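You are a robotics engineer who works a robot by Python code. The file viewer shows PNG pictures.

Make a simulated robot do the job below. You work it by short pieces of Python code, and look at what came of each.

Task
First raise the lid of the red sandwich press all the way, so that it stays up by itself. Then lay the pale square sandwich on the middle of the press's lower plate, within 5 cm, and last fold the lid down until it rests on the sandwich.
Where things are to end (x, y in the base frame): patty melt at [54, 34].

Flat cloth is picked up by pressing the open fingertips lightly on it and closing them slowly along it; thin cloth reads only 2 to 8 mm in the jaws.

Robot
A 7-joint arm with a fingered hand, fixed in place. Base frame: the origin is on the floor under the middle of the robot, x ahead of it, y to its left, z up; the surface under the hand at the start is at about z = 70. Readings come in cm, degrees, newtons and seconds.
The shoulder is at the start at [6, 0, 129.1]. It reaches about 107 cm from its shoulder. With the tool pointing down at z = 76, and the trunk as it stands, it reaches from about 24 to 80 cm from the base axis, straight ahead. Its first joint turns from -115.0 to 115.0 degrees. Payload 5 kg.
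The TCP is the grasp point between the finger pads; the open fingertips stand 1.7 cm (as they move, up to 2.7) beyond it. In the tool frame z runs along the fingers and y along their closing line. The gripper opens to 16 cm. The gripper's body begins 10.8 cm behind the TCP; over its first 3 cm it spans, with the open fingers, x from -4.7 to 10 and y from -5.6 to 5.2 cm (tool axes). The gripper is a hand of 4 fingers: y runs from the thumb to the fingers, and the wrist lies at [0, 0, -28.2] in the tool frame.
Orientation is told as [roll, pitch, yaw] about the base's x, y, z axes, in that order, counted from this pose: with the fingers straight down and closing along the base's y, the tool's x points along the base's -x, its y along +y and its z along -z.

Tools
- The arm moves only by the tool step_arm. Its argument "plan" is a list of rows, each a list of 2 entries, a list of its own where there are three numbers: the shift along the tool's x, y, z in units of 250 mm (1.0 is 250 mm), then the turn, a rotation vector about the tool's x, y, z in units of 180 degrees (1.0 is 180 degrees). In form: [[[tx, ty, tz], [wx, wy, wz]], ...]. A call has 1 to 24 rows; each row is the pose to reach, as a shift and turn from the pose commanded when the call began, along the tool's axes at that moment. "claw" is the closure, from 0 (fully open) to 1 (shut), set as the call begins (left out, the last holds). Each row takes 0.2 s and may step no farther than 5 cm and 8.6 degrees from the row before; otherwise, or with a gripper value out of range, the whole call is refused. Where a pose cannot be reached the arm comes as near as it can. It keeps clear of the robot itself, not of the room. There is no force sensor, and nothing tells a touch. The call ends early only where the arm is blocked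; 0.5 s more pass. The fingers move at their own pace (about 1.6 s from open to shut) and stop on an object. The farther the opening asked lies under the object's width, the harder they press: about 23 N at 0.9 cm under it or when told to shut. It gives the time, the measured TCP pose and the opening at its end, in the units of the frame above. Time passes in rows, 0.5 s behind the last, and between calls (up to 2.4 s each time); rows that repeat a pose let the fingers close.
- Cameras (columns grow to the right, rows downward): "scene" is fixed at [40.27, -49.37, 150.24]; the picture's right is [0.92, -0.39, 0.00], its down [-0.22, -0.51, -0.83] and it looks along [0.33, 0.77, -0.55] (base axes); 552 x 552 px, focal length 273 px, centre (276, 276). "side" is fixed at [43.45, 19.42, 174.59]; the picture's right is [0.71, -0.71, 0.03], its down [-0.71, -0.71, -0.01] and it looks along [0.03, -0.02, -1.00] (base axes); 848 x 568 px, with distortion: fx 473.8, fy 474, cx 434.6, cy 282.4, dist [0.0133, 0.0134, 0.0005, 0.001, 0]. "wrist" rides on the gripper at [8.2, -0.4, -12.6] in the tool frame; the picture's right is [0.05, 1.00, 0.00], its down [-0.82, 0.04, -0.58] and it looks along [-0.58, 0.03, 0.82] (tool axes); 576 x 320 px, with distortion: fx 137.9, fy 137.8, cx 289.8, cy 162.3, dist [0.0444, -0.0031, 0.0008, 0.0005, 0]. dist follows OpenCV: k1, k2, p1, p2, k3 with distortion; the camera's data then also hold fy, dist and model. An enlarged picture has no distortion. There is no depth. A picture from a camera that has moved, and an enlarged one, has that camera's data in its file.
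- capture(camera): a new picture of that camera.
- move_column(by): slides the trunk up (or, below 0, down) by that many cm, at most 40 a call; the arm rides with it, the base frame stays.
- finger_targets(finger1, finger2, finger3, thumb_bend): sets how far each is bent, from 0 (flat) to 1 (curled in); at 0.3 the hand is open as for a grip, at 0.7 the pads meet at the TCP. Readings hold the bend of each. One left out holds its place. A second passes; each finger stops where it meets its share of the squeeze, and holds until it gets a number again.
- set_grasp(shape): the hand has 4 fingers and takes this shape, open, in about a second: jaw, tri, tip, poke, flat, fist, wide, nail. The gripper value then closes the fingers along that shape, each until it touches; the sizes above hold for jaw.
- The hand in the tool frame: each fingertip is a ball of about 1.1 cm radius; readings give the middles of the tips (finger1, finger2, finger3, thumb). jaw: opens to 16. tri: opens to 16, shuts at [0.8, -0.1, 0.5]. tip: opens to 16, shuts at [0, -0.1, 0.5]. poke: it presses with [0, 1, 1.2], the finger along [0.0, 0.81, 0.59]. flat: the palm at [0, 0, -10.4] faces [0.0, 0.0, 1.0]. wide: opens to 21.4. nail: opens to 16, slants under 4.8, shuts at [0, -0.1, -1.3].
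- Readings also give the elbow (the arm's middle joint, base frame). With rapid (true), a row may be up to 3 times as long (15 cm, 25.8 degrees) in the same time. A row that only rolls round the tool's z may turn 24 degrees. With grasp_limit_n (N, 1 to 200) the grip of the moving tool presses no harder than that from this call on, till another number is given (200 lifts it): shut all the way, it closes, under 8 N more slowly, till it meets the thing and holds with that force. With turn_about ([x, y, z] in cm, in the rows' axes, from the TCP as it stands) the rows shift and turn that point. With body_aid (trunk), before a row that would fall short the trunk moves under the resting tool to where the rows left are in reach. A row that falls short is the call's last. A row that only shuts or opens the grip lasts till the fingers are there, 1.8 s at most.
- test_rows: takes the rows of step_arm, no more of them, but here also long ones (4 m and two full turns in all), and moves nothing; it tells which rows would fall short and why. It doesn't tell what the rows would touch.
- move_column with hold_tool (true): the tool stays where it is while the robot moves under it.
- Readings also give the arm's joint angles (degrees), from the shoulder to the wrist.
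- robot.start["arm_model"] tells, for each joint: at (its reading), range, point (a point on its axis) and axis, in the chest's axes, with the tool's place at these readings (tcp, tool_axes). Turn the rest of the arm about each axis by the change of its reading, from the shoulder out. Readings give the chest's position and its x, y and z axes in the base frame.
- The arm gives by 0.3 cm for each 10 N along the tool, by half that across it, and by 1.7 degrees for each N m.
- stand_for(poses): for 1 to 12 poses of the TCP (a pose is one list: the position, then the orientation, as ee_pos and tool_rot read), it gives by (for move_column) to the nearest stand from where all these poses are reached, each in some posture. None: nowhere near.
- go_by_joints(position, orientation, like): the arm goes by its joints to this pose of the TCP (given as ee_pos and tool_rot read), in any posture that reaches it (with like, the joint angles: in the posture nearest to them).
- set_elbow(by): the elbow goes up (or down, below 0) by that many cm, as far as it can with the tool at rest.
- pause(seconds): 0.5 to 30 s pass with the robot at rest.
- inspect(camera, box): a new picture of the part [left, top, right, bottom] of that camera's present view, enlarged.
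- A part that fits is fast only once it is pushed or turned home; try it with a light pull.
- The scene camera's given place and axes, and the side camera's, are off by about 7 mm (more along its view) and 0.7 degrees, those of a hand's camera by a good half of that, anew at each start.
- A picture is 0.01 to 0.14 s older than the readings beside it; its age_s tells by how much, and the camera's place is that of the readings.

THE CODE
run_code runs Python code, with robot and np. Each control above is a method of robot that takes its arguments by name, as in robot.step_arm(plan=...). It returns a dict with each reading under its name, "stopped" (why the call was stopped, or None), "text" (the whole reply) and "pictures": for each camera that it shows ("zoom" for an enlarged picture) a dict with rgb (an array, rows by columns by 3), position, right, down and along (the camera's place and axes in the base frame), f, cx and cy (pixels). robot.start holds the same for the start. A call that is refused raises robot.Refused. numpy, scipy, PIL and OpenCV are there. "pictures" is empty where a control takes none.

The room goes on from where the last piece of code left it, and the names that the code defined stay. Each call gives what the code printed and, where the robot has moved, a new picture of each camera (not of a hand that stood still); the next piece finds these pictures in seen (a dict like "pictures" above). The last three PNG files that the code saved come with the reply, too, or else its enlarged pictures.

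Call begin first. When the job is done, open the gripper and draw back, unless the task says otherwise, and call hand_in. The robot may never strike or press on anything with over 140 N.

Request:
begin()

```text
The code runs in /workdir/runs/start0.
t: 0.0
ee_pos: [58.94, 11.66, 122.63]
tool_rot: [0.0, 0.1, 0.0]
width: 16.0
shape: jaw
bend: [0.3, 0.3, 0.3, 0.3]
fingertips: [[2.94, 9.01, 0.75], [0.05, 9.01, 0.67], [-3.1, 8.99, 0.73], [0.07, -9.14, 0.43]]
joint angles: [1.5, 20.8, 17.4, 95.4, -28.3, 76.5, -93.7]
elbow: [23.23, 0.81, 164.1]
trunk travel left (down, up): [-90.0, 9.0]
chest position: [0.05, -0.0, 129.07]
chest axes: [[1.0, 0.0004, -0.0001], [-0.0004, 1.0, -0.0001], [0.0001, 0.0001, 1.0]]
at 0 s; pictures: scene, wrist, side
```

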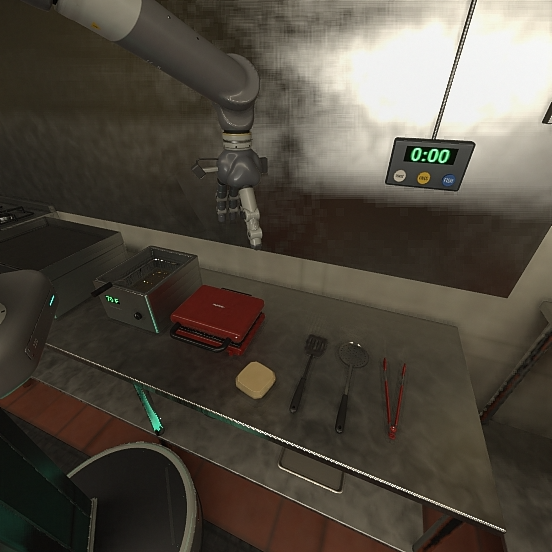

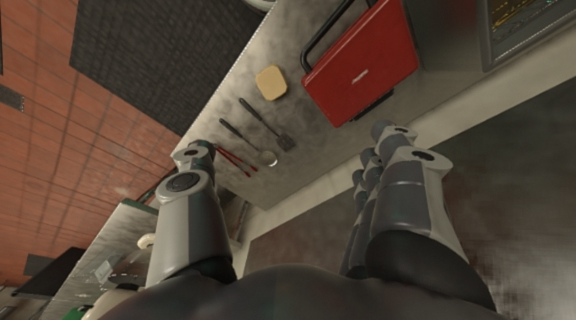

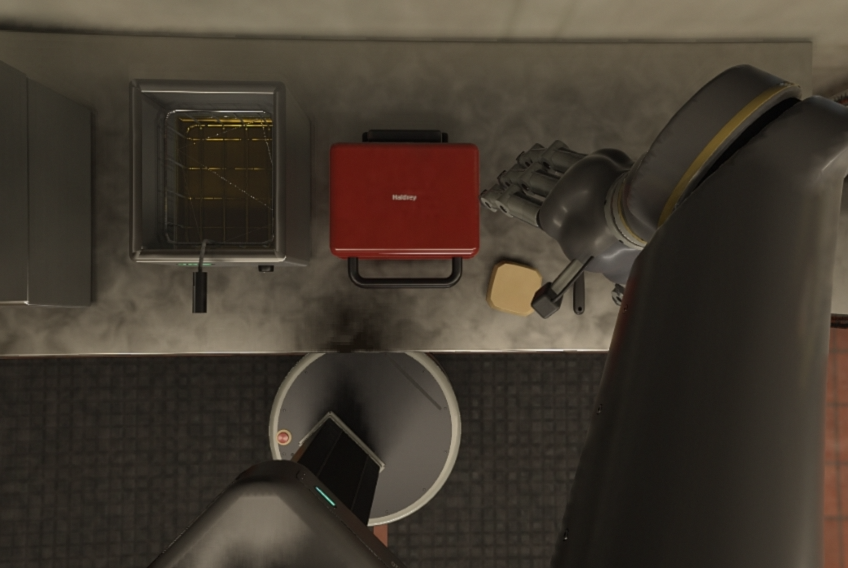

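```python
import numpy as np, json
print({k:(v if k!='pictures' else list(v.keys())) for k,v in robot.start.items()})
for c,p in robot.start['pictures'].items():
    print(c,{k:v for k,v in p.items() if k!='rgb'})
from PIL import Image
a=robot.inspect(camera='side',box=[310,110,560,330]); Image.fromarray(a['pictures']['zoom']['rgb']).save('a.png')
print({k:v for k,v in a['pictures']['zoom'].items() if k!='rgb'}, a['pictures']['zoom']['rgb'].shape)
b=robot.inspect(camera='scene',box=[155,270,295,410]); Image.fromarray(b['pictures']['zoom']['rgb']).save('b.png')
print({k:v for k,v in b['pictures']['zoom'].items() if k!='rgb'}, b['pictures']['zoom']['rgb'].shape)
c=robot.inspect(camera='wrist',box=[240,0,440,140]); Image.fromarray(c['pictures']['zoom']['rgb']).save('c.png')
print({k:v for k,v in c['pictures']['zoom'].items() if k!='rgb'}, c['pictures']['zoom']['rgb'].shape)
```

```text
{'stopped': None, 'text': 't: 0.0\nee_pos: [58.94, 11.66, 122.63]\ntool_rot: [0.0, 0.1, 0.0]\nwidth: 16.0\nshape: jaw\nbend: [0.3, 0.3, 0.3, 0.3]\nfingertips: [[2.94, 9.01, 0.75], [0.05, 9.01, 0.67], [-3.1, 8.99, 0.73], [0.07, -9.14, 0.43]]\njoint angles: [1.5, 20.8, 17.4, 95.4, -28.3, 76.5, -93.7]\nelbow: [23.23, 0.81, 164.1]\ntrunk travel left (down, up): [-90.0, 9.0]\nchest position: [0.05, -0.0, 129.07]\nchest axes: [[1.0, 0.0004, -0.0001], [-0.0004, 1.0, -0.0001], [0.0001, 0.0001, 1.0]]', 't': 0.0, 'ee_pos': [58.94, 11.66, 122.63], 'tool_rot': [0.0, 0.1, 0.0], 'width': 16.0, 'shape': 'jaw', 'bend': [0.3, 0.3, 0.3, 0.3], 'fingertips': [[2.94, 9.01, 0.75], [0.05, 9.01, 0.67], [-3.1, 8.99, 0.73], [0.07, -9.14, 0.43]], 'joint angles': [1.5, 20.8, 17.4, 95.4, -28.3, 76.5, -93.7], 'elbow': [23.23, 0.81, 164.1], 'trunk travel left (down, up)': [-90.0, 9.0], 'chest position': [0.05, -0.0, 129.07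], 'chest axes': [[1.0, 0.0004, -0.0001], [-0.0004, 1.0, -0.0001], [0.0001, 0.0001, 1.0]], 'pictures': ['scene', 'wrist', 'side'], 'arm_model': {'at': [1.47, 20.78, 17.44, 95.42, -28.25, 76.47, -93.72], 'range': [[-112.0, 112.0], [-18.0, 155.0], [-147.0, 147.0], [2.0, 147.0], [-164.0, 164.0], [-164.0, 164.0], [-172.0, 172.0]], 'point': [[5.99, -0.01, -9.99], [5.99, -0.01, 0.01], [10.11, -0.12, 10.86], [23.27, 0.72, 34.84], [35.85, 4.27, 33.04], [58.88, 11.65, 21.67], [58.89, 11.65, 14.67]], 'axis': [[0.0001, 0.0001, -1.0], [0.0257, 0.9997, 0.0001], [0.3547, -0.0092, 0.9349], [-0.2555, 0.9609, 0.1064], [0.8619, 0.2763, -0.4253], [0.0566, 0.8642, -0.4999], [0.0003, 0.0002, -1.0]], 'slides': [False, False, False, False, False, False, False], 'tcp': [58.89, 11.66, -6.5], 'tool_axes': [[-1.0, 0.0004, -0.0003], [0.0004, 1.0, 0.0002], [0.0003, 0.0002, -1.0]]}}
scene {'position': array([ 40.27, -49.37, 150.24]), 'right': array([ 0.9195, -0.3931,  0.    ]), 'down': array([-0.2172, -0.5081, -0.8335]), 'along': array([ 0.3277,  0.7664, -0.5526]), 'f': 272.7, 'cx': 276.0, 'cy': 276.0, 'age_s': 0.104}
wrist {'position': array([ 50.61,  11.41, 135.03]), 'right': array([-5.180e-02,  9.987e-01,  1.000e-04]), 'down': array([0.8156, 0.0423, 0.577 ]), 'along': array([ 0.5762,  0.03  , -0.8167]), 'f': 137.9, 'cx': 289.8, 'cy': 162.3, 'fy': 137.8, 'dist': array([ 0.0444, -0.0031,  0.0008,  0.0005,  0.    ]), 'model': 'radial', 'age_s': 0.098}
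side {'position': array([ 43.45,  19.42, 174.59]), 'right': array([ 0.707 , -0.7064,  0.0331]), 'down': array([-0.7065, -0.7076, -0.0107]), 'along': array([ 0.031 , -0.0158, -0.9994]), 'f': 473.8, 'cx': 434.6, 'cy': 282.4, 'fy': 474.0, 'dist': array([0.0133, 0.0134, 0.0005, 0.001 , 0.    ]), 'model': 'radial', 'age_s': 0.096}
{'position': array([ 43.45,  19.42, 174.59]), 'right': array([ 0.707 , -0.7064,  0.0331]), 'down': array([-0.7065, -0.7076, -0.0107]), 'along': array([ 0.031 , -0.0158, -0.9994]), 'f': 1233.4, 'cx': 423.2, 'cy': 447.8, 'age_s': 0.096} (572, 848, 3)
{'position': array([ 40.27, -49.37, 150.24]), 'right': array([ 0.9195, -0.3931,  0.    ]), 'down': array([-0.2172, -0.5081, -0.8335]), 'along': array([ 0.3277,  0.7664, -0.5526]), 'f': 1075.1, 'cx': 477.1, 'cy': 23.7, 'age_s': 0.104} (552, 552, 3)
{'position': array([ 50.61,  11.41, 135.03]), 'right': array([-5.180e-02,  9.987e-01,  1.000e-04]), 'down': array([0.8156, 0.0423, 0.577 ]), 'along': array([ 0.5762,  0.03  , -0.8167]), 'f': 331.9, 'cx': 174.7, 'cy': 371.6, 'age_s': 0.098} (320, 576, 3)
at 0 s; pictures: a.png, b.png, c.png
```

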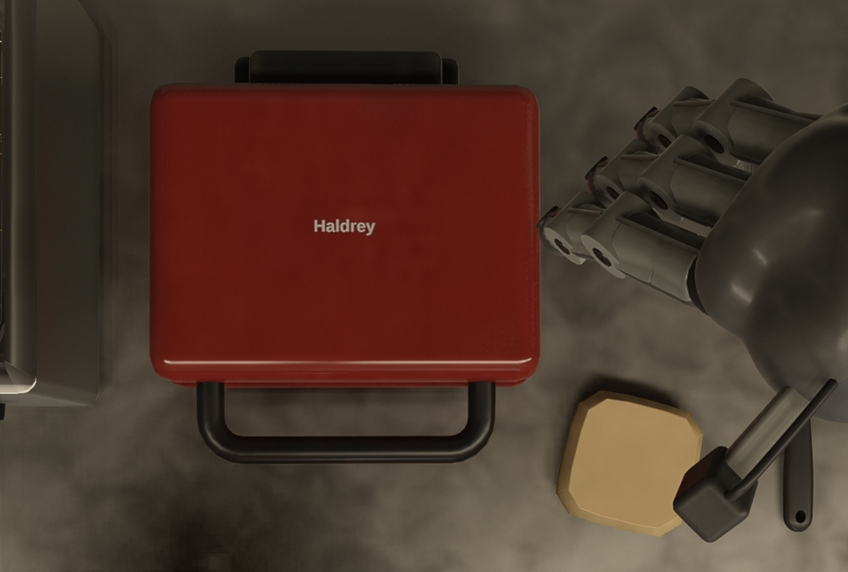

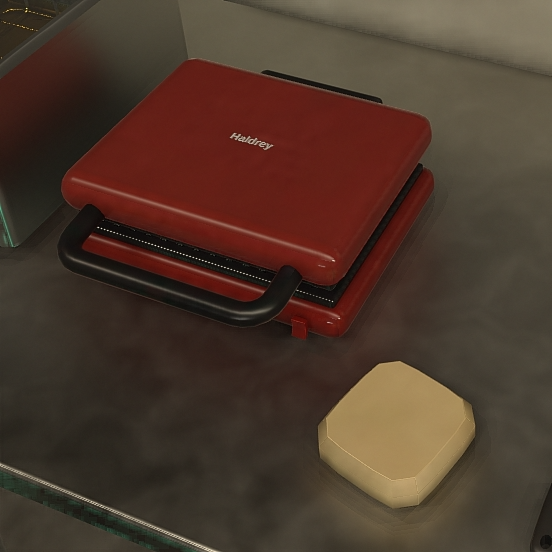

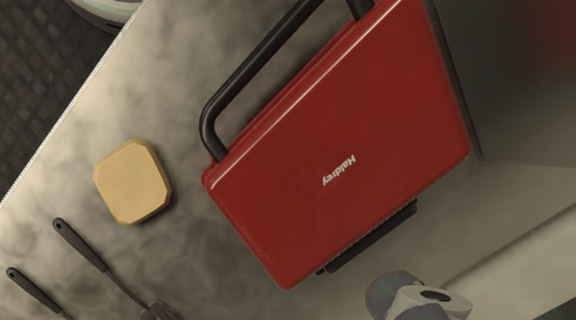

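```python
import cv2
from scipy.spatial.transform import Rotation as Rot
def ray(p,u,v):
    if 'dist' in p and p['dist'] is not None:
        K=np.array([[p['f'],0,p['cx']],[0,p.get('fy',p['f']),p['cy']],[0,0,1]])
        x,y=cv2.undistortPoints(np.array([[[u,v]]],float),K,np.array(p['dist'],float))[0,0]
    else:
        x=(u-p['cx'])/p['f']; y=(v-p['cy'])/p['f']
    d=x*np.array(p['right'])+y*np.array(p['down'])+np.array(p['along'])
    return np.array(p['position'],float),d/np.linalg.norm(d)
def tri(*obs):
    A=np.zeros((3,3));B=np.zeros(3);rs=[]
    for p,u,v in obs:
        o,d=ray(p,u,v);M=np.eye(3)-np.outer(d,d);A+=M;B+=M@o;rs.append((o,M))
    X=np.linalg.solve(A,B)
    return X.round(2),[round(float(np.linalg.norm(M@(X-o))),2) for o,M in rs]
def onz(p,u,v,z):
    o,d=ray(p,u,v);return (o+d*(z-o[2])/d[2]).round(2)
def proj(p,X):
    X=np.array(X,float)-p['position'];c=np.array([X@p['right'],X@p['down'],X@p['along']])
    if 'dist' in p and p['dist'] is not None:
        K=np.array([[p['f'],0,p['cx']],[0,p.get('fy',p['f']),p['cy']],[0,0,1]])
        return cv2.projectPoints(c[None],np.zeros(3),np.zeros(3),K,np.array(p['dist'],float))[0][0,0]
    return np.array([p['cx']+p['f']*c[0]/c[2],p['cy']+p['f']*c[1]/c[2]])
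def zoom(cam,box,name=None):
    p=robot.inspect(camera=cam,box=box)['pictures']['zoom']
    if name: Image.fromarray(p['rgb']).save(name)
    return p
A,B,C=a['pictures']['zoom'],b['pictures']['zoom'],c['pictures']['zoom']
print('logo',tri((A,344.5,226.5),(B,251.5,141.5),(C,339,171)),tri((A,344.5,226.5),(B,251.5,141.5)))
print('sandwich top',tri((A,635,463),(B,398,420),(C,130,180)),tri((A,635,463),(B,398,420)))
print('handle mid',tri((A,346,449),(B,155,286)))
print('handle root R',tri((A,481,382),(B,290,274),(C,220,155)))
print('handle root L',tri((A,211,382),(B,92,213),(C,364,13)))
print('hinge R',tri((A,440,53),(B,382,100)))
print('hinge L',tri((A,252,53),(B,264,71)))
D=zoom('scene',[160,280,270,370],'a.png')
E=zoom('scene',[210,280,300,370],'b.png')
F=zoom('side',[330,115,480,215],'c.png')
```

```text
logo (array([52.97, 33.82, 82.73]), [0.83, 1.06, 0.23]) (array([52.85, 33.81, 82.77]), [0.94, 0.94])
sandwich top (array([56.94,  4.63, 73.94]), [1.05, 0.69, 0.37]) (array([57.15,  4.72, 73.8 ]), [0.87, 0.87])
handle mid (array([41.16, 22.07, 79.17]), [0.96, 0.96])
handle root R (array([52.25, 18.14, 79.83]), [0.9, 0.94, 0.32])
handle root L (array([37.47, 32.91, 79.65]), [0.98, 1.23, 0.31])
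hinge R (array([67.78, 38.56, 80.09]), [0.97, 0.97])
hinge L (array([57.46, 48.6 , 80.09]), [1.0, 1.0])
at 0 s; pictures: a.png, b.png, c.png
```

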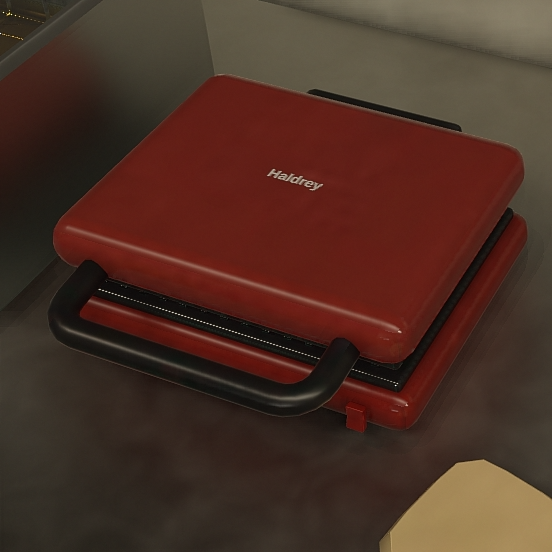

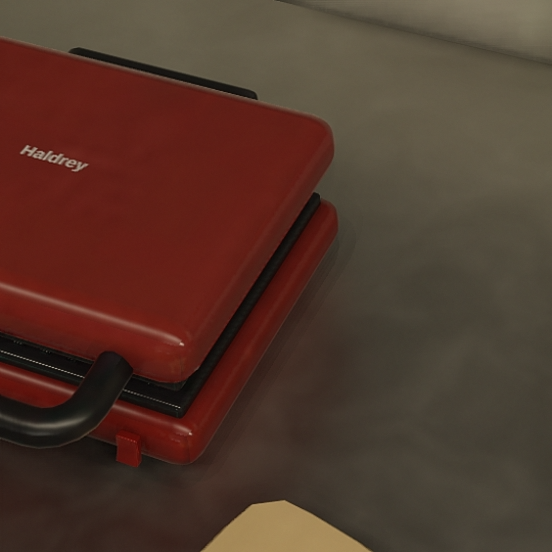

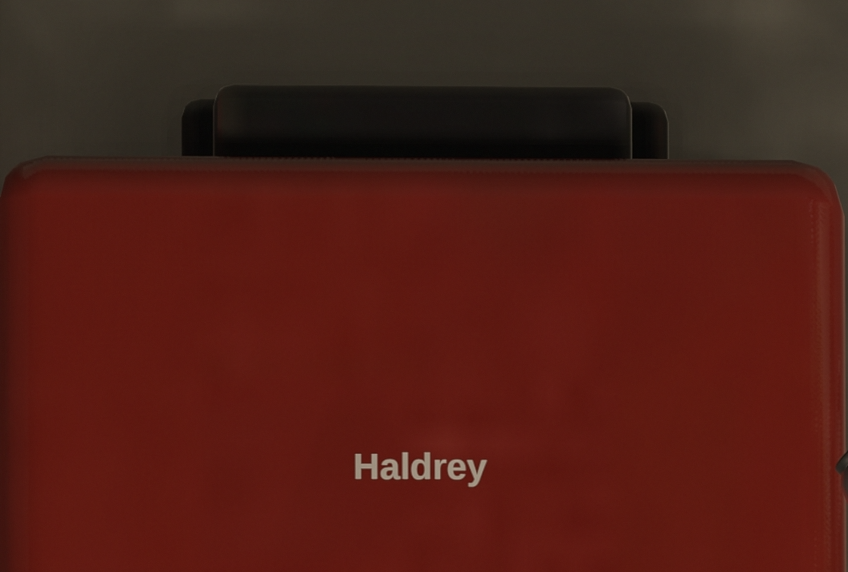

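```python
R0=np.diag([-1.,1,-1])
def Rof(rpy): return Rot.from_euler('xyz',rpy,degrees=True).as_matrix()@R0
def rpyof(R): return Rot.from_matrix(R@R0.T).as_euler('xyz',degrees=True)
s2=np.sqrt(.5)
uu=np.array([s2,s2,0]);vv=np.array([-s2,s2,0]);zz=np.array([0,0,1.])
def W(U,V,Z): return U*uu+V*vv+Z*zz
def UV(p): p=np.array(p,float);return np.array([p@uu,p@vv,p[2]]).round(2)
S={'p':np.array(robot.start['ee_pos'],float),'R':Rof(robot.start['tool_rot']),'last':robot.start}
def rel(p,R,p0,R0_):
    return [list(map(float,R0_.T@(p-p0)/25.)),list(map(float,Rot.from_matrix(R0_.T@R).as_rotvec()/np.pi))]
def interp(p0,Ra,p1,Rb,dl=3.0,da=6.0):
    rv=Rot.from_matrix(Ra.T@Rb).as_rotvec()
    n=max(1,int(np.ceil(max(np.linalg.norm(p1-p0)/dl,np.degrees(np.linalg.norm(rv))/da))))
    return [(p0+(p1-p0)*k/n,Ra@Rot.from_rotvec(rv*k/n).as_matrix()) for k in range(1,n+1)]
def show(r):
    R=Rof(r['tool_rot']);e=np.array(r['ee_pos'])-S['p']
    print('t',r['t'],'pos',r['ee_pos'],'UV',UV(r['ee_pos']),'rot',r['tool_rot'],'w',r['width'],'err(UVZ)',UV(e),'aerr',np.degrees(Rot.from_matrix(R@S['R'].T).as_rotvec()).round(1),'stop',r['stopped'])
    print('   q',r['joint angles'],'elbow',r['elbow'],'chest z',r['chest position'][2],'bend',r['bend'],'tips',r['fingertips'])
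def follow(poses,quiet=False,**kw):
    r=None
    for i in range(0,len(poses),24):
        ch=poses[i:i+24]
        r=robot.step_arm(plan=[rel(p,R,S['p'],S['R']) for p,R in ch],**kw)
        S['p'],S['R']=np.array(ch[-1][0],float),ch[-1][1];S['last']=r
        if r['stopped']:
            print('STOPPED',r['text']);break
    if not quiet: show(r)
    return r
def goto(p,R=None,dl=3.0,da=6.0,**kw):
    R=S['R'] if R is None else R
    return follow(interp(S['p'],S['R'],np.array(p,float),R,dl,da),**kw)
def hold(n=3,**kw): return follow([(S['p'],S['R'])]*n,**kw)
def sync(r=None):
    r=r or S['last'];S['p']=np.array(r['ee_pos'],float);S['R']=Rof(r['tool_rot']);S['last']=r
def test(poses):
    r=robot.test_rows(plan=[rel(np.array(p,float),R,S['p'],S['R']) for p,R in poses]);print(r['text']);return r
def Rbar(a):  # tool x along the handle bar, tilted a degrees from straight down toward the hinge
    a=np.radians(a);z=np.sin(a)*uu-np.cos(a)*zz;y=np.cos(a)*uu+np.sin(a)*zz
    return np.column_stack([np.cross(y,z),y,z])
print(rpyof(Rbar(0)),rpyof(Rbar(60)))
def arc(th,Uh=74.3,Zh=78.5,Ub=44.7,Zb=79.2,V=-13.6):
    t=np.radians(th);du,dz=Ub-Uh,Zb-Zh
    return W(Uh+du*np.cos(t)+dz*np.sin(t),V,Zh-du*np.sin(t)+dz*np.cos(t))
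for a0,a1 in [(60,15),(75,15),(90,15)]:
    print(a0,a1)
    test([(W(40,-13.6,100),Rbar(a0/2)),(arc(0)-6*Rbar(a0)[:,2],Rbar(a0))]+[(arc(t),Rbar(a0+(a1-a0)*t/110)) for t in range(0,111,10)])
r=goto(W(48,-16,104),Rof([0,0,45]))
V1=zoom('wrist',[170,30,410,230],'a.png');print({k:v for k,v in V1.items() if k!='rgb'})
```

```text
[  0.   0. -45.] [ 60.   0. -45.]
60 15
would fall short: row 1, 2, 3, 4, 5, 6 (row 1: joint 4 at its end (1 is at the shoulder); short by 6.6 cm and 11.0 degrees; another posture of the arm reaches the last pose; with body_aid the robot looks for a place from which the rows are in reach)
fingertips at the last pose, as now bent (base frame): [[73.9, 59.0, 107.7], [76.1, 56.8, 107.7], [78.2, 54.7, 107.7], [63.6, 44.4, 103.3]]
75 15
would fall short: row 1, 2, 3, 4, 5, 6, 7 (row 1: joint 4 at its end (1 is at the shoulder); short by 8.5 cm and 15.0 degrees; another posture of the arm reaches the last pose; with body_aid the robot looks for a place from which the rows are in reach)
fingertips at the last pose, as now bent (base frame): [[73.9, 59.0, 107.7], [76.1, 56.8, 107.7], [78.2, 54.7, 107.7], [63.6, 44.4, 103.3]]
90 15
would fall short: row 1, 2, 3, 4, 5, 6, 7, 8 (row 1: joint 4 at its end (1 is at the shoulder); short by 10.0 cm and 20.0 degrees; another posture of the arm reaches the last pose; with body_aid the robot looks for a place from which the rows are in reach)
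fingertips at the last pose, as now bent (base frame): [[73.9, 59.0, 107.7], [76.1, 56.8, 107.7], [78.2, 54.7, 107.7], [63.6, 44.4, 103.3]]
t 2.3 pos [45.43, 23.05, 103.99] UV [ 48.42 -15.83 103.99] rot [-0.1, -0.3, 45.2] w 16.0 err(UVZ) [ 0.42  0.17 -0.01] aerr [ 0.1 -0.3  0.2] stop None
   q [-7.6, 27.6, 26.0, 120.6, -31.1, 41.5, -98.2] elbow [26.49, 4.3, 161.54] chest z 129.08 bend [0.3, 0.3, 0.3, 0.3] tips [[2.95, 8.93, 0.57], [0.02, 9.04, 0.62], [-3.01, 9.02, 0.58], [0.07, -9.14, 0.43]]
{'position': array([ 39.76,  16.84, 116.48]), 'right': array([-7.445e-01,  6.676e-01,  3.000e-04]), 'down': array([0.5435, 0.6057, 0.5812]), 'along': array([ 0.3879,  0.4328, -0.8138]), 'f': 226.2, 'cx': 287.8, 'cy': 210.1, 'age_s': 0.102}
at 2 s; pictures: scene, wrist, side, a.png
```

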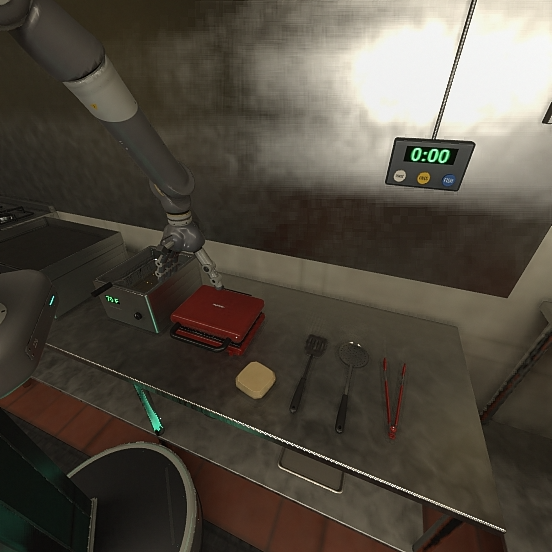

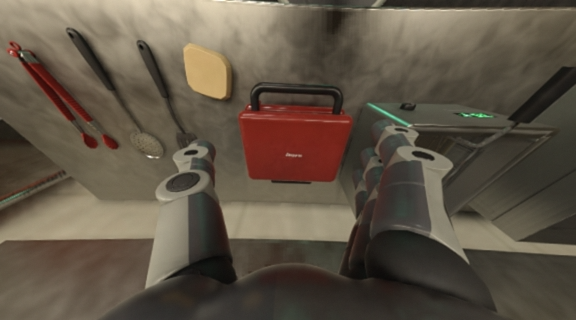

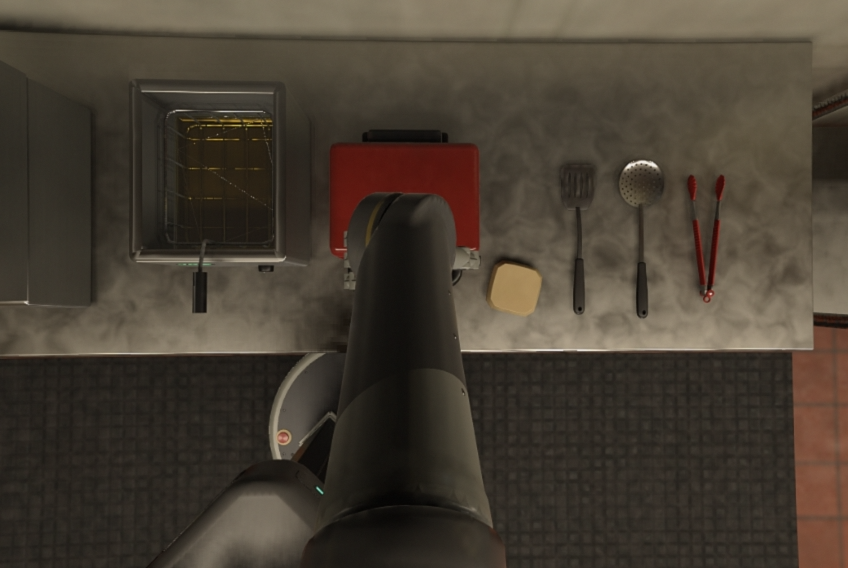

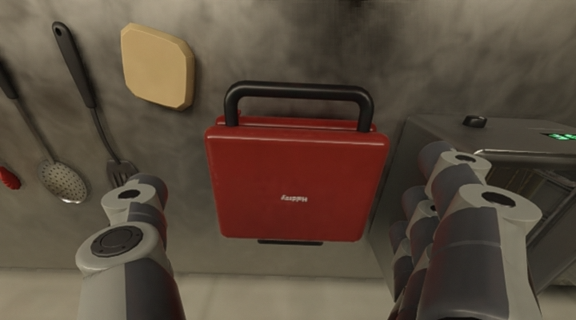

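```python
r=hold(2)
V1a=zoom('wrist',[235,65,360,135],'a.png')
V1b=zoom('wrist',[235,130,360,200],'b.png')
V1c=zoom('wrist',[150,35,270,105],'c.png')
for p in (V1a,V1b,V1c): print({k:v for k,v in p.items() if k!='rgb'})
```

```text
t 2.9 pos [45.43, 23.05, 103.98] UV [ 48.42 -15.83 103.98] rot [0.1, -0.4, 45.1] w 16.0 err(UVZ) [ 0.42  0.17 -0.02] aerr [ 0.4 -0.2  0.1] stop None
   q [-7.5, 27.6, 26.1, 120.6, -30.9, 41.4, -98.3] elbow [26.77, 4.55, 161.89] chest z 129.07 bend [0.3, 0.3, 0.3, 0.3] tips [[2.95, 8.93, 0.57], [0.02, 9.04, 0.62], [-3.01, 9.02, 0.58], [0.07, -9.14, 0.43]]
{'position': array([ 39.76,  16.84, 116.46]), 'right': array([-0.7434,  0.6688,  0.0021]), 'down': array([0.545 , 0.6039, 0.5817]), 'along': array([ 0.3879,  0.4336, -0.8134]), 'f': 642.2, 'cx': 253.1, 'cy': 445.2, 'age_s': 0.086}
{'position': array([ 39.76,  16.84, 116.46]), 'right': array([-0.7434,  0.6688,  0.0021]), 'down': array([0.545 , 0.6039, 0.5817]), 'along': array([ 0.3879,  0.4336, -0.8134]), 'f': 631.7, 'cx': 253.7, 'cy': 147.8, 'age_s': 0.086}
{'position': array([ 39.76,  16.84, 116.46]), 'right': array([-0.7434,  0.6688,  0.0021]), 'down': array([0.545 , 0.6039, 0.5817]), 'along': array([ 0.3879,  0.4336, -0.8134]), 'f': 645.4, 'cx': 646.5, 'cy': 577.7, 'age_s': 0.086}
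at 3 s; pictures: scene, wrist, side, a.png, b.png, c.png
```

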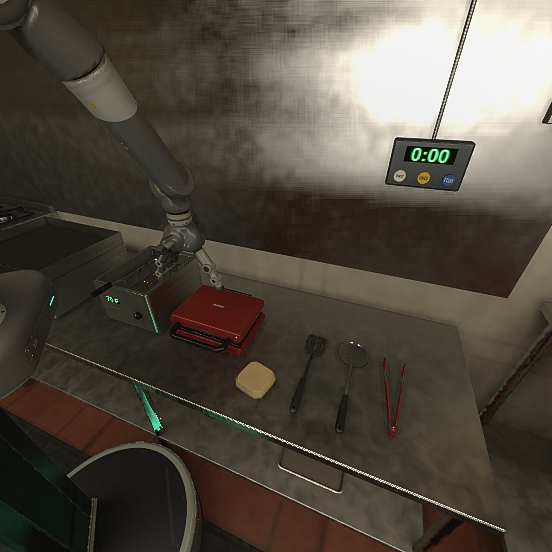

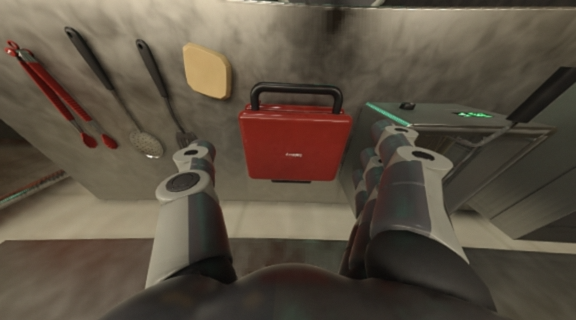

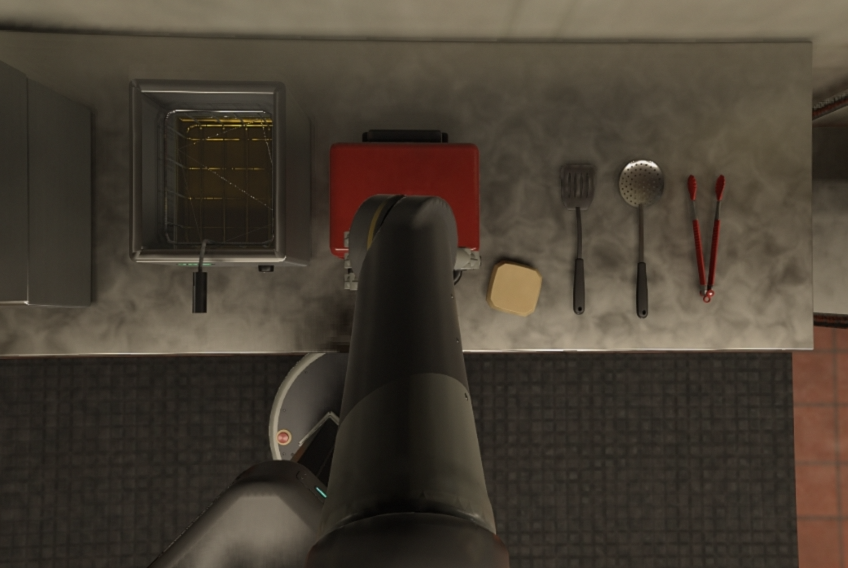

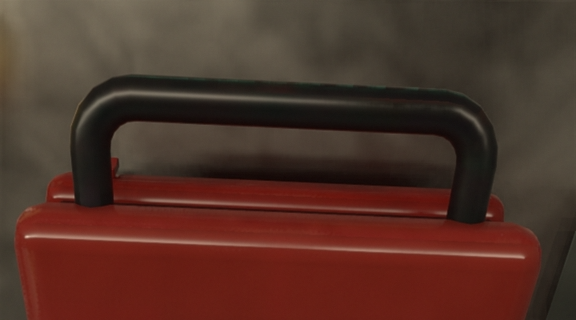

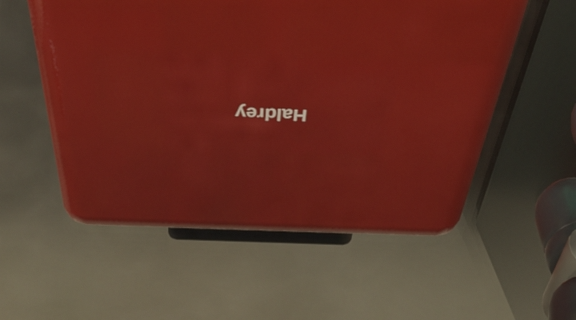

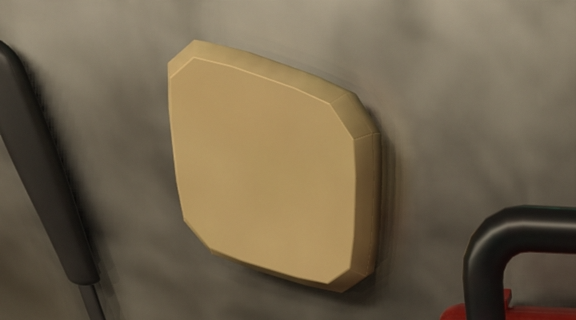

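```python
S['p']=np.array(r['ee_pos'],float)
test([(W(48,-40,100),Rof([0,0,60])),(W(66,-42,90),Rof([0,0,90])),(W(70,-42,88),Rof([0,0,100]))])
print(robot.test_rows(plan=[rel(W(66,-42,90),Rof([0,0,90]),S['p'],S['R'])]))
```

```text
would fall short: row 3 (row 3: joint 7 at its end (1 is at the shoulder); short by 2.7 cm and 6.0 degrees; another posture of the arm reaches the last pose; with body_aid the robot looks for a place from which the rows are in reach)
fingertips at the last pose, as now bent (base frame): [[70.7, 14.9, 87.4], [70.2, 17.8, 87.4], [69.7, 20.8, 87.4], [88.1, 21.0, 87.6]]
{'stopped': None, 'text': 'every row is in reach\nfingertips at the last pose, as now bent (base frame): [[67.2, 13.6, 89.4], [67.2, 16.6, 89.4], [67.2, 19.6, 89.4], [85.4, 16.6, 89.6]]', 'every row is in reach': '', 'fingertips at the last pose, as now bent (base frame)': [[67.2, 13.6, 89.4], [67.2, 16.6, 89.4], [67.2, 19.6, 89.4], [85.4, 16.6, 89.6]], 'pictures': {}}
at 3 s; pictures: scene, wrist, side
```

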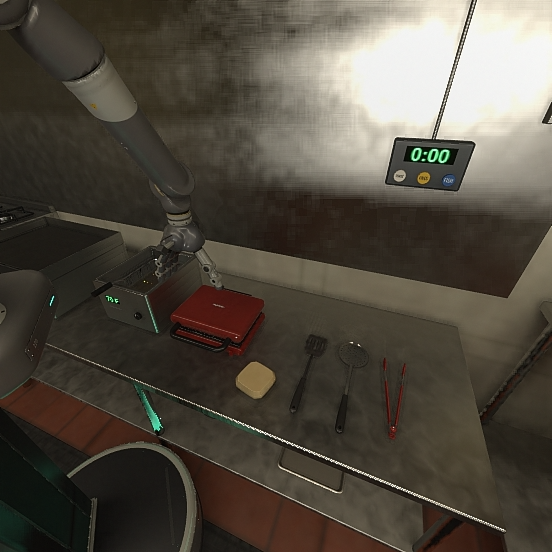

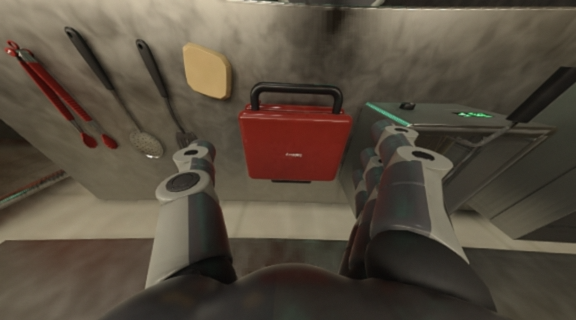

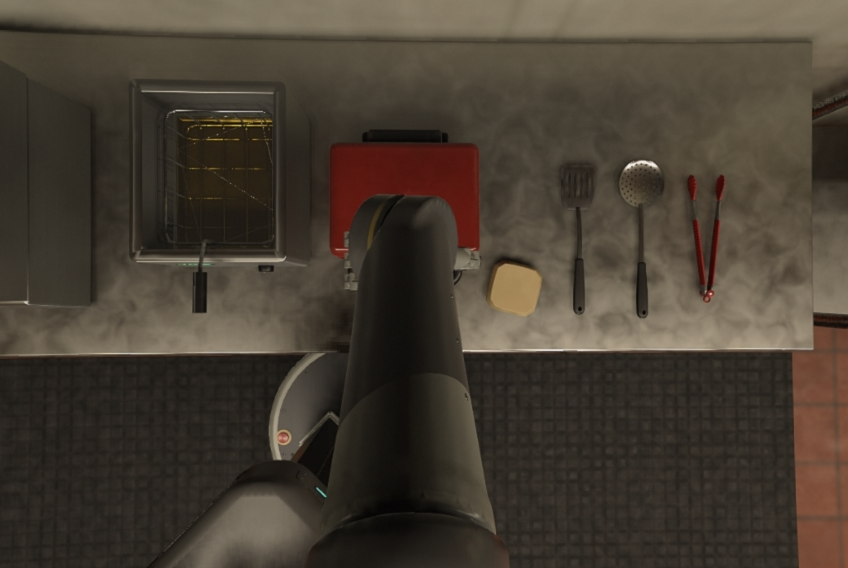

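```python
r=goto(W(46,-40,100),Rof([0,0,60]))
r=goto(W(46,-42,90),Rof([0,0,70]))
r=hold(2)
w=robot.capture(camera='wrist')['pictures']['wrist']
def box_at(p,pts,m=8):
    q=np.array([proj(p,X) for X in pts]);h,wd=p['rgb'].shape[:2]
    return [int(max(0,q[:,0].min()-m)),int(max(0,q[:,1].min()-m)),int(min(wd,q[:,0].max()+m)),int(min(h,q[:,1].max()+m))]
bs=box_at(w,[W(43.6+i,-37+j,73) for i in(-6,6) for j in(-6,6)]);print(bs)
V2s=zoom('wrist',bs,'a.png')
bp=box_at(w,[W(i,j,k) for i in(43,74) for j in(-28,0) for k in (72,83)]);print(bp)
V2p=zoom('wrist',bp,'b.png')
```

```text
t 5.1 pos [60.66, 4.09, 100.26] UV [ 45.79 -40.   100.26] rot [0.2, -0.3, 60.0] w 16.0 err(UVZ) [-0.21 -0.    0.26] aerr [0.4 0.  0. ] stop None
   q [15.6, 41.8, 25.3, 102.8, -37.6, 47.7, -139.2] elbow [33.92, -6.02, 155.49] chest z 129.07 bend [0.3, 0.3, 0.3, 0.3] tips [[2.95, 8.93, 0.57], [0.02, 9.04, 0.62], [-3.01, 9.02, 0.58], [0.07, -9.14, 0.43]]
t 6.6 pos [62.06, 2.32, 90.1] UV [ 45.52 -42.24  90.1 ] rot [-0.3, 0.0, 70.0] w 16.0 err(UVZ) [-0.48 -0.24  0.1 ] aerr [-0.1 -0.3  0. ] stop None
   q [14.6, 54.2, 22.2, 98.0, -43.4, 39.9, -143.2] elbow [38.67, -6.99, 148.84] chest z 129.07 bend [0.3, 0.3, 0.3, 0.3] tips [[2.95, 8.93, 0.57], [0.02, 9.04, 0.62], [-3.01, 9.02, 0.58], [0.07, -9.14, 0.43]]
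t 7.1 pos [62.01, 2.32, 90.05] UV [ 45.49 -42.21  90.05] rot [-0.3, 0.0, 69.9] w 16.0 err(UVZ) [-0.51 -0.21  0.05] aerr [-0.1 -0.3 -0.1] stop None
   q [14.6, 54.2, 22.2, 98.1, -43.4, 39.8, -143.1] elbow [38.67, -6.99, 148.84] chest z 129.07 bend [0.3, 0.3, 0.3, 0.3] tips [[2.95, 8.93, 0.57], [0.02, 9.04, 0.62], [-3.01, 9.02, 0.58], [0.07, -9.14, 0.43]]
[270, 59, 367, 156]
[279, 121, 482, 268]
at 7 s; pictures: scene, wrist, side, a.png, b.png
```

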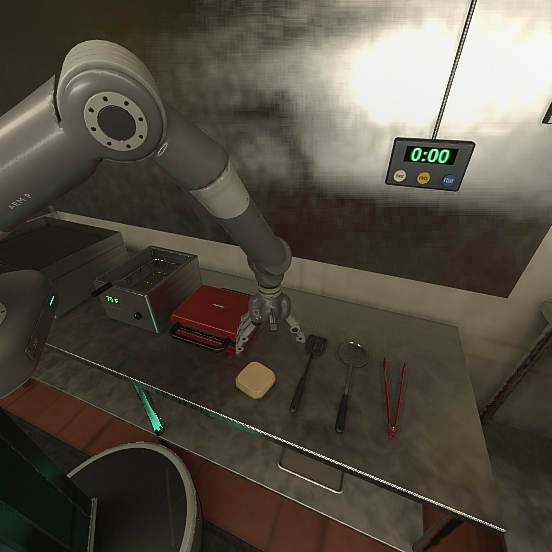

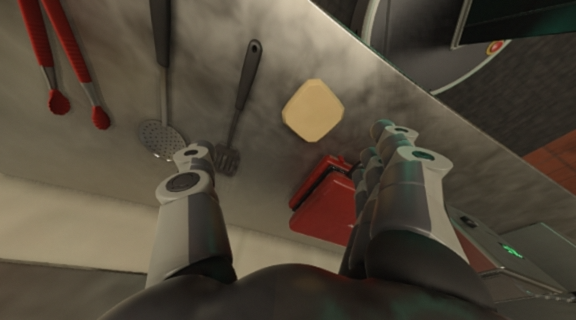

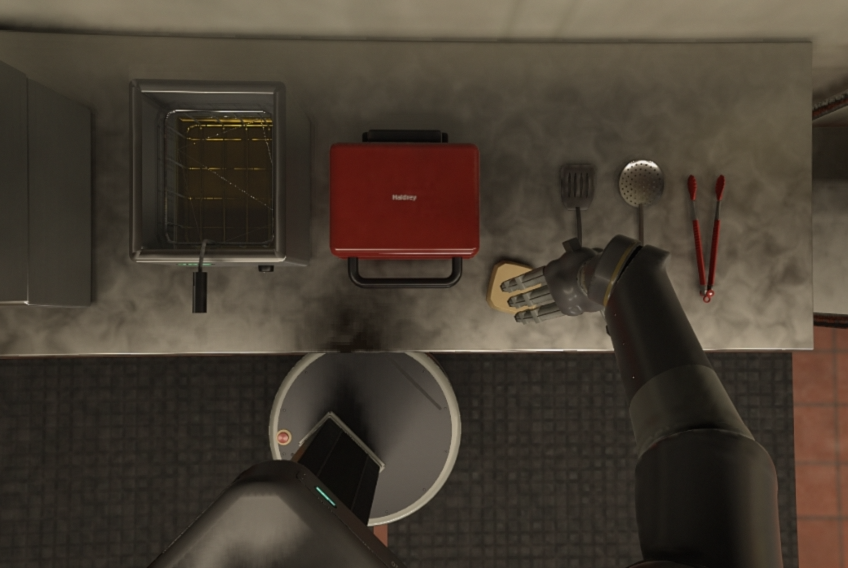

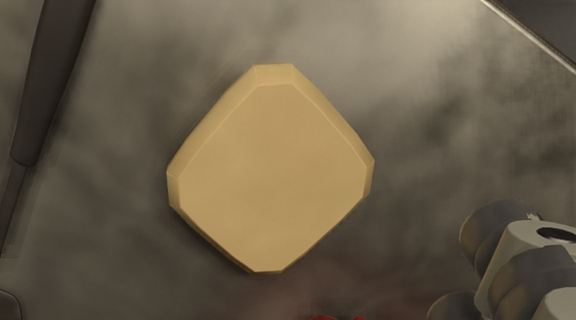

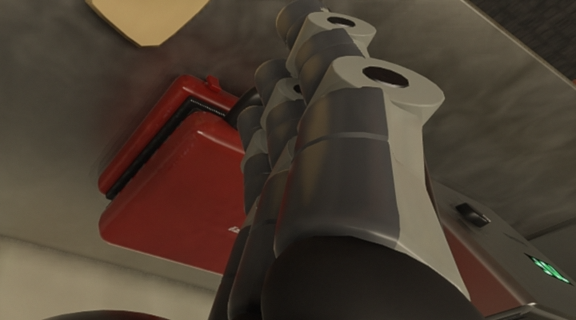

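```python
S['p']=S['p']-W(0.42,0.17,-0.02)
test([(W(50,-40,102),Rof([0,0,0])),(W(60,-38,100),Rof([0,0,-70])),(W(70,-36,94),Rof([0,0,-135])),(W(70,-36,88),Rof([0,0,-135]))])
r=goto(W(50,-40,102),Rof([0,0,0]))
w=robot.capture(camera='wrist')['pictures']['wrist']
r=goto(W(60,-38,100),Rof([0,0,-70]),da=8)
r=goto(W(70,-36,94),Rof([0,0,-135]),da=8)
r=hold(2)
w=robot.capture(camera='wrist')['pictures']['wrist']
bp=box_at(w,[W(i,j,k) for i in(66,78) for j in(-28,-4) for k in (72,83)]);print(bp)
V3h=zoom('wrist',bp,'a.png')
bp=box_at(w,[W(i,j,k) for i in(43,74) for j in(-28,0) for k in (72,83)]);print(bp)
V3p=zoom('wrist',bp,'b.png')
```

```text
would fall short: row 3, 4 (row 3: joint 7 at its end (1 is at the shoulder); short by 4.8 cm and 121.0 degrees; another posture of the arm reaches the last pose; with body_aid the robot looks for a place from which the rows are in reach)
fingertips at the last pose, as now bent (base frame): [[83.5, 19.8, 87.4], [81.4, 17.7, 87.4], [79.2, 15.6, 87.4], [68.5, 30.6, 87.6]]
t 9.9 pos [63.52, 7.03, 101.96] UV [ 49.89 -39.94 101.96] rot [0.2, -0.2, -0.1] w 16.0 err(UVZ) [-0.11  0.06 -0.04] aerr [ 0.2 -0.2 -0.1] stop None
   q [1.4, 40.9, 11.1, 96.3, -23.6, 50.8, -88.9] elbow [34.47, 0.06, 155.88] chest z 129.02 bend [0.3, 0.3, 0.3, 0.3] tips [[2.95, 8.93, 0.57], [0.02, 9.04, 0.62], [-3.01, 9.02, 0.58], [0.07, -9.14, 0.43]]
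t 12.2 pos [69.16, 15.55, 99.85] UV [ 59.9  -37.91  99.85] rot [0.2, 0.0, -70.3] w 16.0 err(UVZ) [-0.1   0.09 -0.15] aerr [ 0.1 -0.2 -0.3] stop None
   q [-17.0, 50.9, -5.0, 79.5, -10.4, 57.9, -24.7] elbow [37.35, 9.45, 150.15] chest z 129.02 bend [0.3, 0.3, 0.3, 0.3] tips [[2.95, 8.93, 0.57], [0.02, 9.04, 0.62], [-3.01, 9.02, 0.58], [0.07, -9.14, 0.43]]
t 14.5 pos [74.86, 24.22, 93.84] UV [ 70.06 -35.81  93.84] rot [0.2, -0.1, -135.0] w 16.0 err(UVZ) [ 0.06  0.19 -0.16] aerr [-0.2 -0.1  0. ] stop None
   q [-28.0, 70.1, -19.3, 53.1, 1.6, 70.0, 35.9] elbow [39.95, 16.49, 138.97] chest z 129.02 bend [0.3, 0.3, 0.3, 0.3] tips [[2.95, 8.93, 0.57], [0.02, 9.04, 0.62], [-3.01, 9.02, 0.58], [0.07, -9.14, 0.43]]
t 15.0 pos [74.9, 24.24, 93.83] UV [ 70.1  -35.82  93.83] rot [-0.1, 0.1, -134.9] w 16.0 err(UVZ) [ 0.1   0.18 -0.17] aerr [0.1 0.  0.1] stop None
   q [-27.8, 70.0, -19.1, 53.2, 1.8, 69.8, 35.7] elbow [39.59, 16.54, 138.85] chest z 129.02 bend [0.3, 0.3, 0.3, 0.3] tips [[2.95, 8.93, 0.57], [0.02, 9.04, 0.62], [-3.01, 9.02, 0.58], [0.07, -9.14, 0.43]]
[19, 32, 265, 150]
[17, 65, 271, 223]
at 15 s; pictures: scene, wrist, side, a.png, b.png
```

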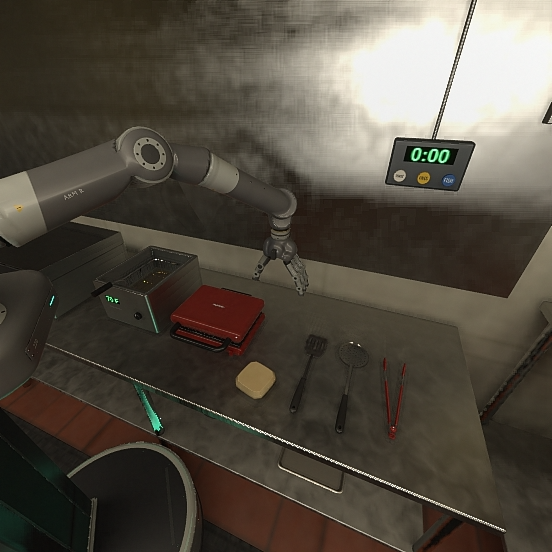

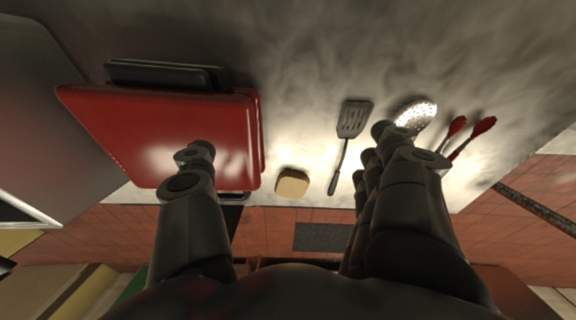

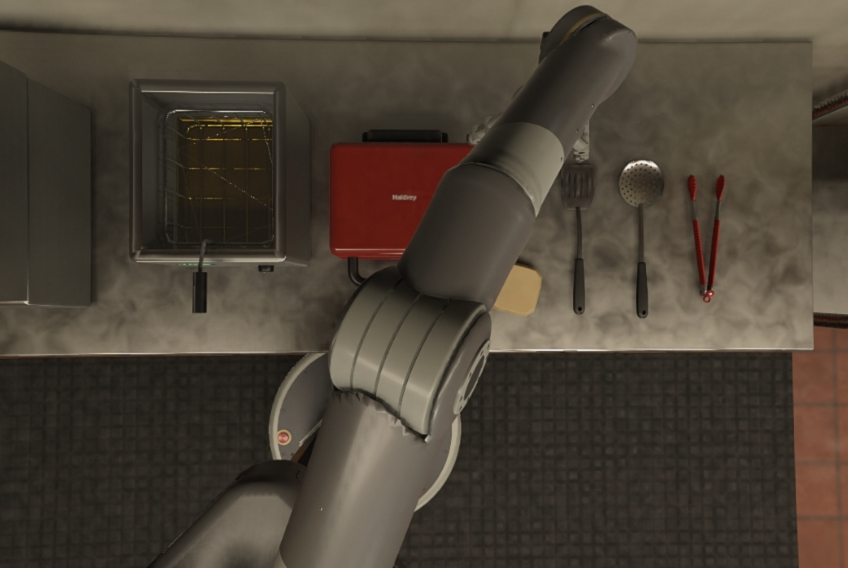

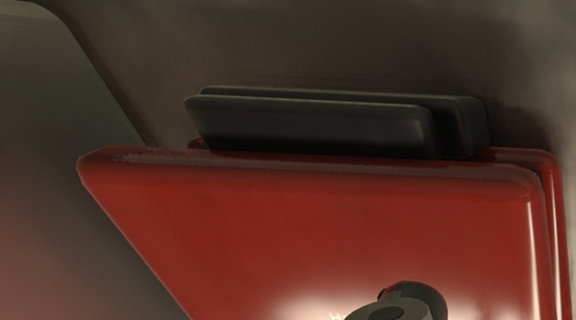

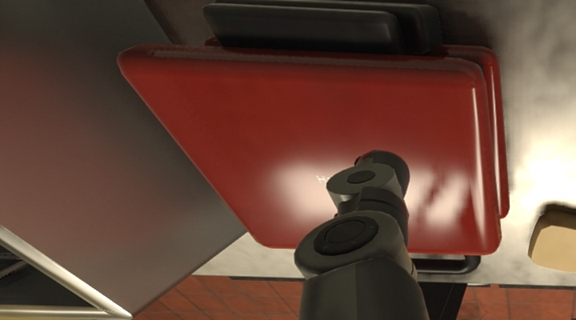

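```python
def bright(p,name,g=0.55,k=1):
    im=((p['rgb']/255.)**g*255).astype(np.uint8)
    if k!=1: im=cv2.resize(im,None,fx=k,fy=k,interpolation=cv2.INTER_CUBIC)
    Image.fromarray(im).save(name)
V3h2=zoom('wrist',[170,50,270,110]);bright(V3h2,'a.png')
r=goto(W(69,-41,92),Rof([0,0,-140]))
r=goto(W(69,-41,81),Rof([0,0,-140]))
r=hold(2)
w=robot.capture(camera='wrist')['pictures']['wrist']
bp=box_at(w,[W(i,j,k) for i in(68,78) for j in(-28,-14) for k in (71,83)]);print(bp)
V4h=zoom('wrist',bp);bright(V4h,'b.png')
bp=box_at(w,[W(43.6+i,-37+j,73) for i in(-6,6) for j in(-6,6)],20);print(bp)
V4s=zoom('wrist',bp,'c.png')
```

```text
t 15.9 pos [77.85, 20.01, 91.82] UV [ 69.2  -40.9   91.82] rot [-0.1, -0.1, -140.1] w 16.0 err(UVZ) [ 0.2   0.1  -0.18] aerr [ 0.   0.1 -0.1] stop None
   q [-23.2, 75.5, -20.0, 45.1, 1.7, 73.4, 36.8] elbow [41.8, 14.02, 135.3] chest z 129.02 bend [0.3, 0.3, 0.3, 0.3] tips [[2.95, 8.93, 0.57], [0.02, 9.04, 0.62], [-3.01, 9.02, 0.58], [0.07, -9.14, 0.43]]
t 17.3 pos [77.71, 19.77, 81.12] UV [ 68.93 -40.97  81.12] rot [0.0, 0.0, -140.0] w 16.0 err(UVZ) [-0.07  0.03  0.12] aerr [ 0.  0. -0.] stop None
   q [-20.9, 89.2, -19.1, 33.1, 2.9, 70.3, 39.6] elbow [42.57, 12.7, 126.02] chest z 129.02 bend [0.3, 0.3, 0.3, 0.3] tips [[2.95, 8.93, 0.57], [0.02, 9.04, 0.62], [-3.01, 9.02, 0.58], [0.07, -9.14, 0.43]]
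t 17.8 pos [77.69, 19.74, 80.94] UV [ 68.89 -40.98  80.94] rot [0.0, 0.0, -140.0] w 16.0 err(UVZ) [-0.11  0.02 -0.06] aerr [ 0.  0. -0.] stop None
   q [-20.9, 89.2, -19.1, 33.1, 2.9, 70.2, 39.7] elbow [42.36, 12.7, 125.71] chest z 129.02 bend [0.3, 0.3, 0.3, 0.3] tips [[2.95, 8.93, 0.57], [0.02, 9.04, 0.62], [-3.01, 9.02, 0.58], [0.07, -9.14, 0.43]]
[0, 39, 222, 194]
[230, 187, 321, 255]
at 18 s; pictures: scene, wrist, side, a.png, b.png, c.png
```

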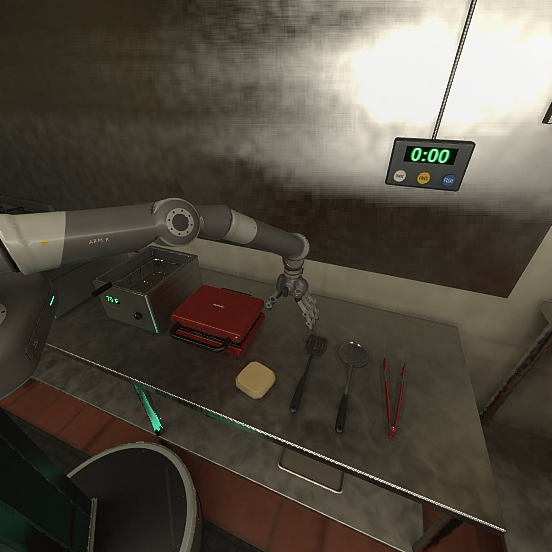

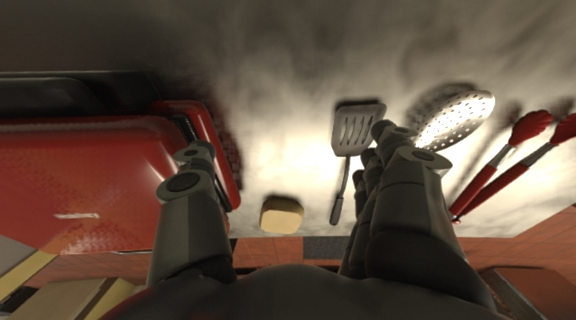

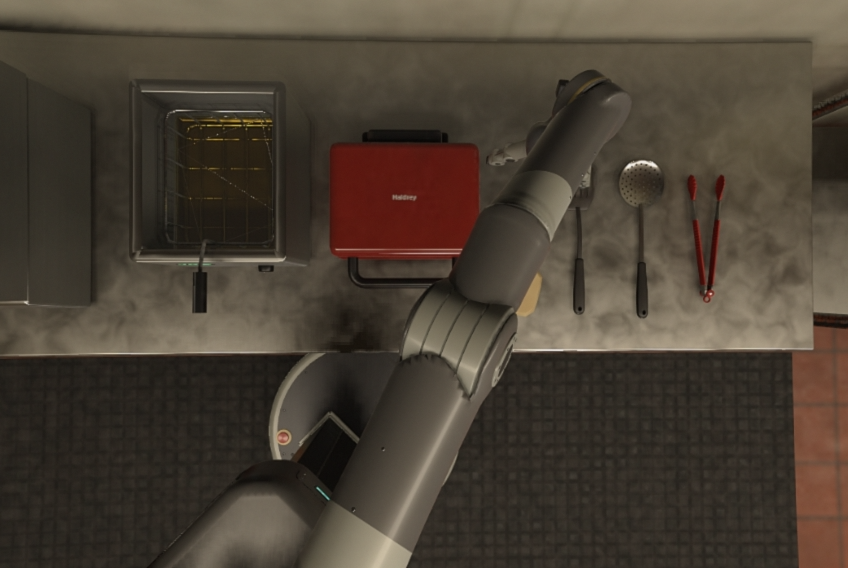

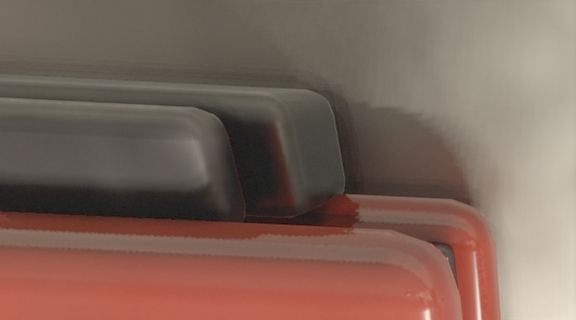

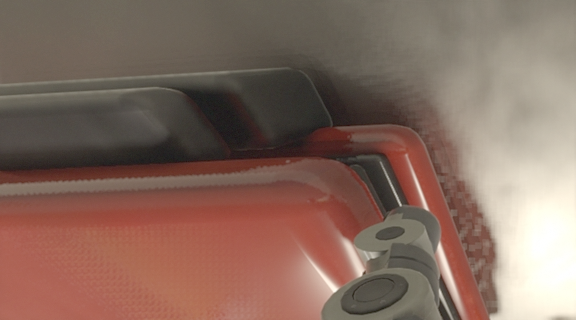

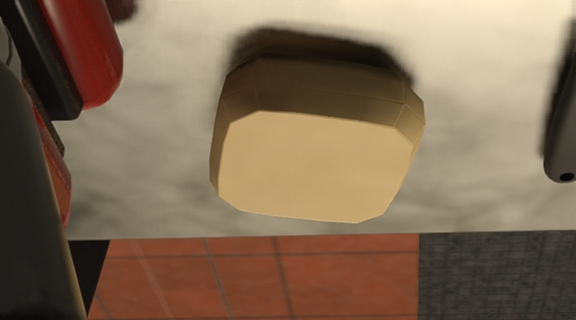

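```python
r=goto(W(68,-42,98),Rof([0,0,-135]))
r=goto(W(52,-48,100),Rof([0,0,-45]),da=8)
r=hold(2)
Sd=zoom('side',[470,245,560,330],'a.png')
Sd2=zoom('side',[320,115,490,300],'b.png')
Sc=zoom('scene',[210,335,300,425],'c.png')
```

```text
t 19.5 pos [77.77, 18.6, 98.16] UV [ 68.14 -41.84  98.16] rot [0.1, -0.1, -135.3] w 16.0 err(UVZ) [0.14 0.16 0.16] aerr [-0.1  0.  -0.3] stop None
   q [-22.8, 68.2, -19.5, 49.9, -1.4, 75.9, 30.4] elbow [40.87, 12.98, 139.71] chest z 129.02 bend [0.3, 0.3, 0.3, 0.3] tips [[2.95, 8.93, 0.57], [0.02, 9.04, 0.62], [-3.01, 9.02, 0.58], [0.07, -9.14, 0.43]]
t 23.0 pos [70.45, 2.57, 100.14] UV [ 51.63 -48.   100.14] rot [0.2, 0.1, -45.2] w 16.0 err(UVZ) [-0.37  0.    0.14] aerr [ 0.2 -0.1 -0.2] stop None
   q [-2.3, 50.2, 0.0, 80.7, -15.0, 57.3, -58.0] elbow [38.23, 1.12, 151.08] chest z 129.19 bend [0.3, 0.3, 0.3, 0.3] tips [[2.95, 8.93, 0.57], [0.02, 9.04, 0.62], [-3.01, 9.02, 0.58], [0.07, -9.14, 0.43]]
t 23.5 pos [70.44, 2.58, 100.13] UV [ 51.63 -47.98 100.13] rot [0.2, 0.2, -45.2] w 16.0 err(UVZ) [-0.37  0.02  0.13] aerr [ 0.3 -0.  -0.2] stop None
   q [-2.3, 50.2, 0.0, 80.7, -15.0, 57.3, -58.0] elbow [38.19, 1.36, 150.72] chest z 129.19 bend [0.3, 0.3, 0.3, 0.3] tips [[2.95, 8.93, 0.57], [0.02, 9.04, 0.62], [-3.01, 9.02, 0.58], [0.07, -9.14, 0.43]]
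at 24 s; pictures: scene, wrist, side, a.png, b.png, c.png
```

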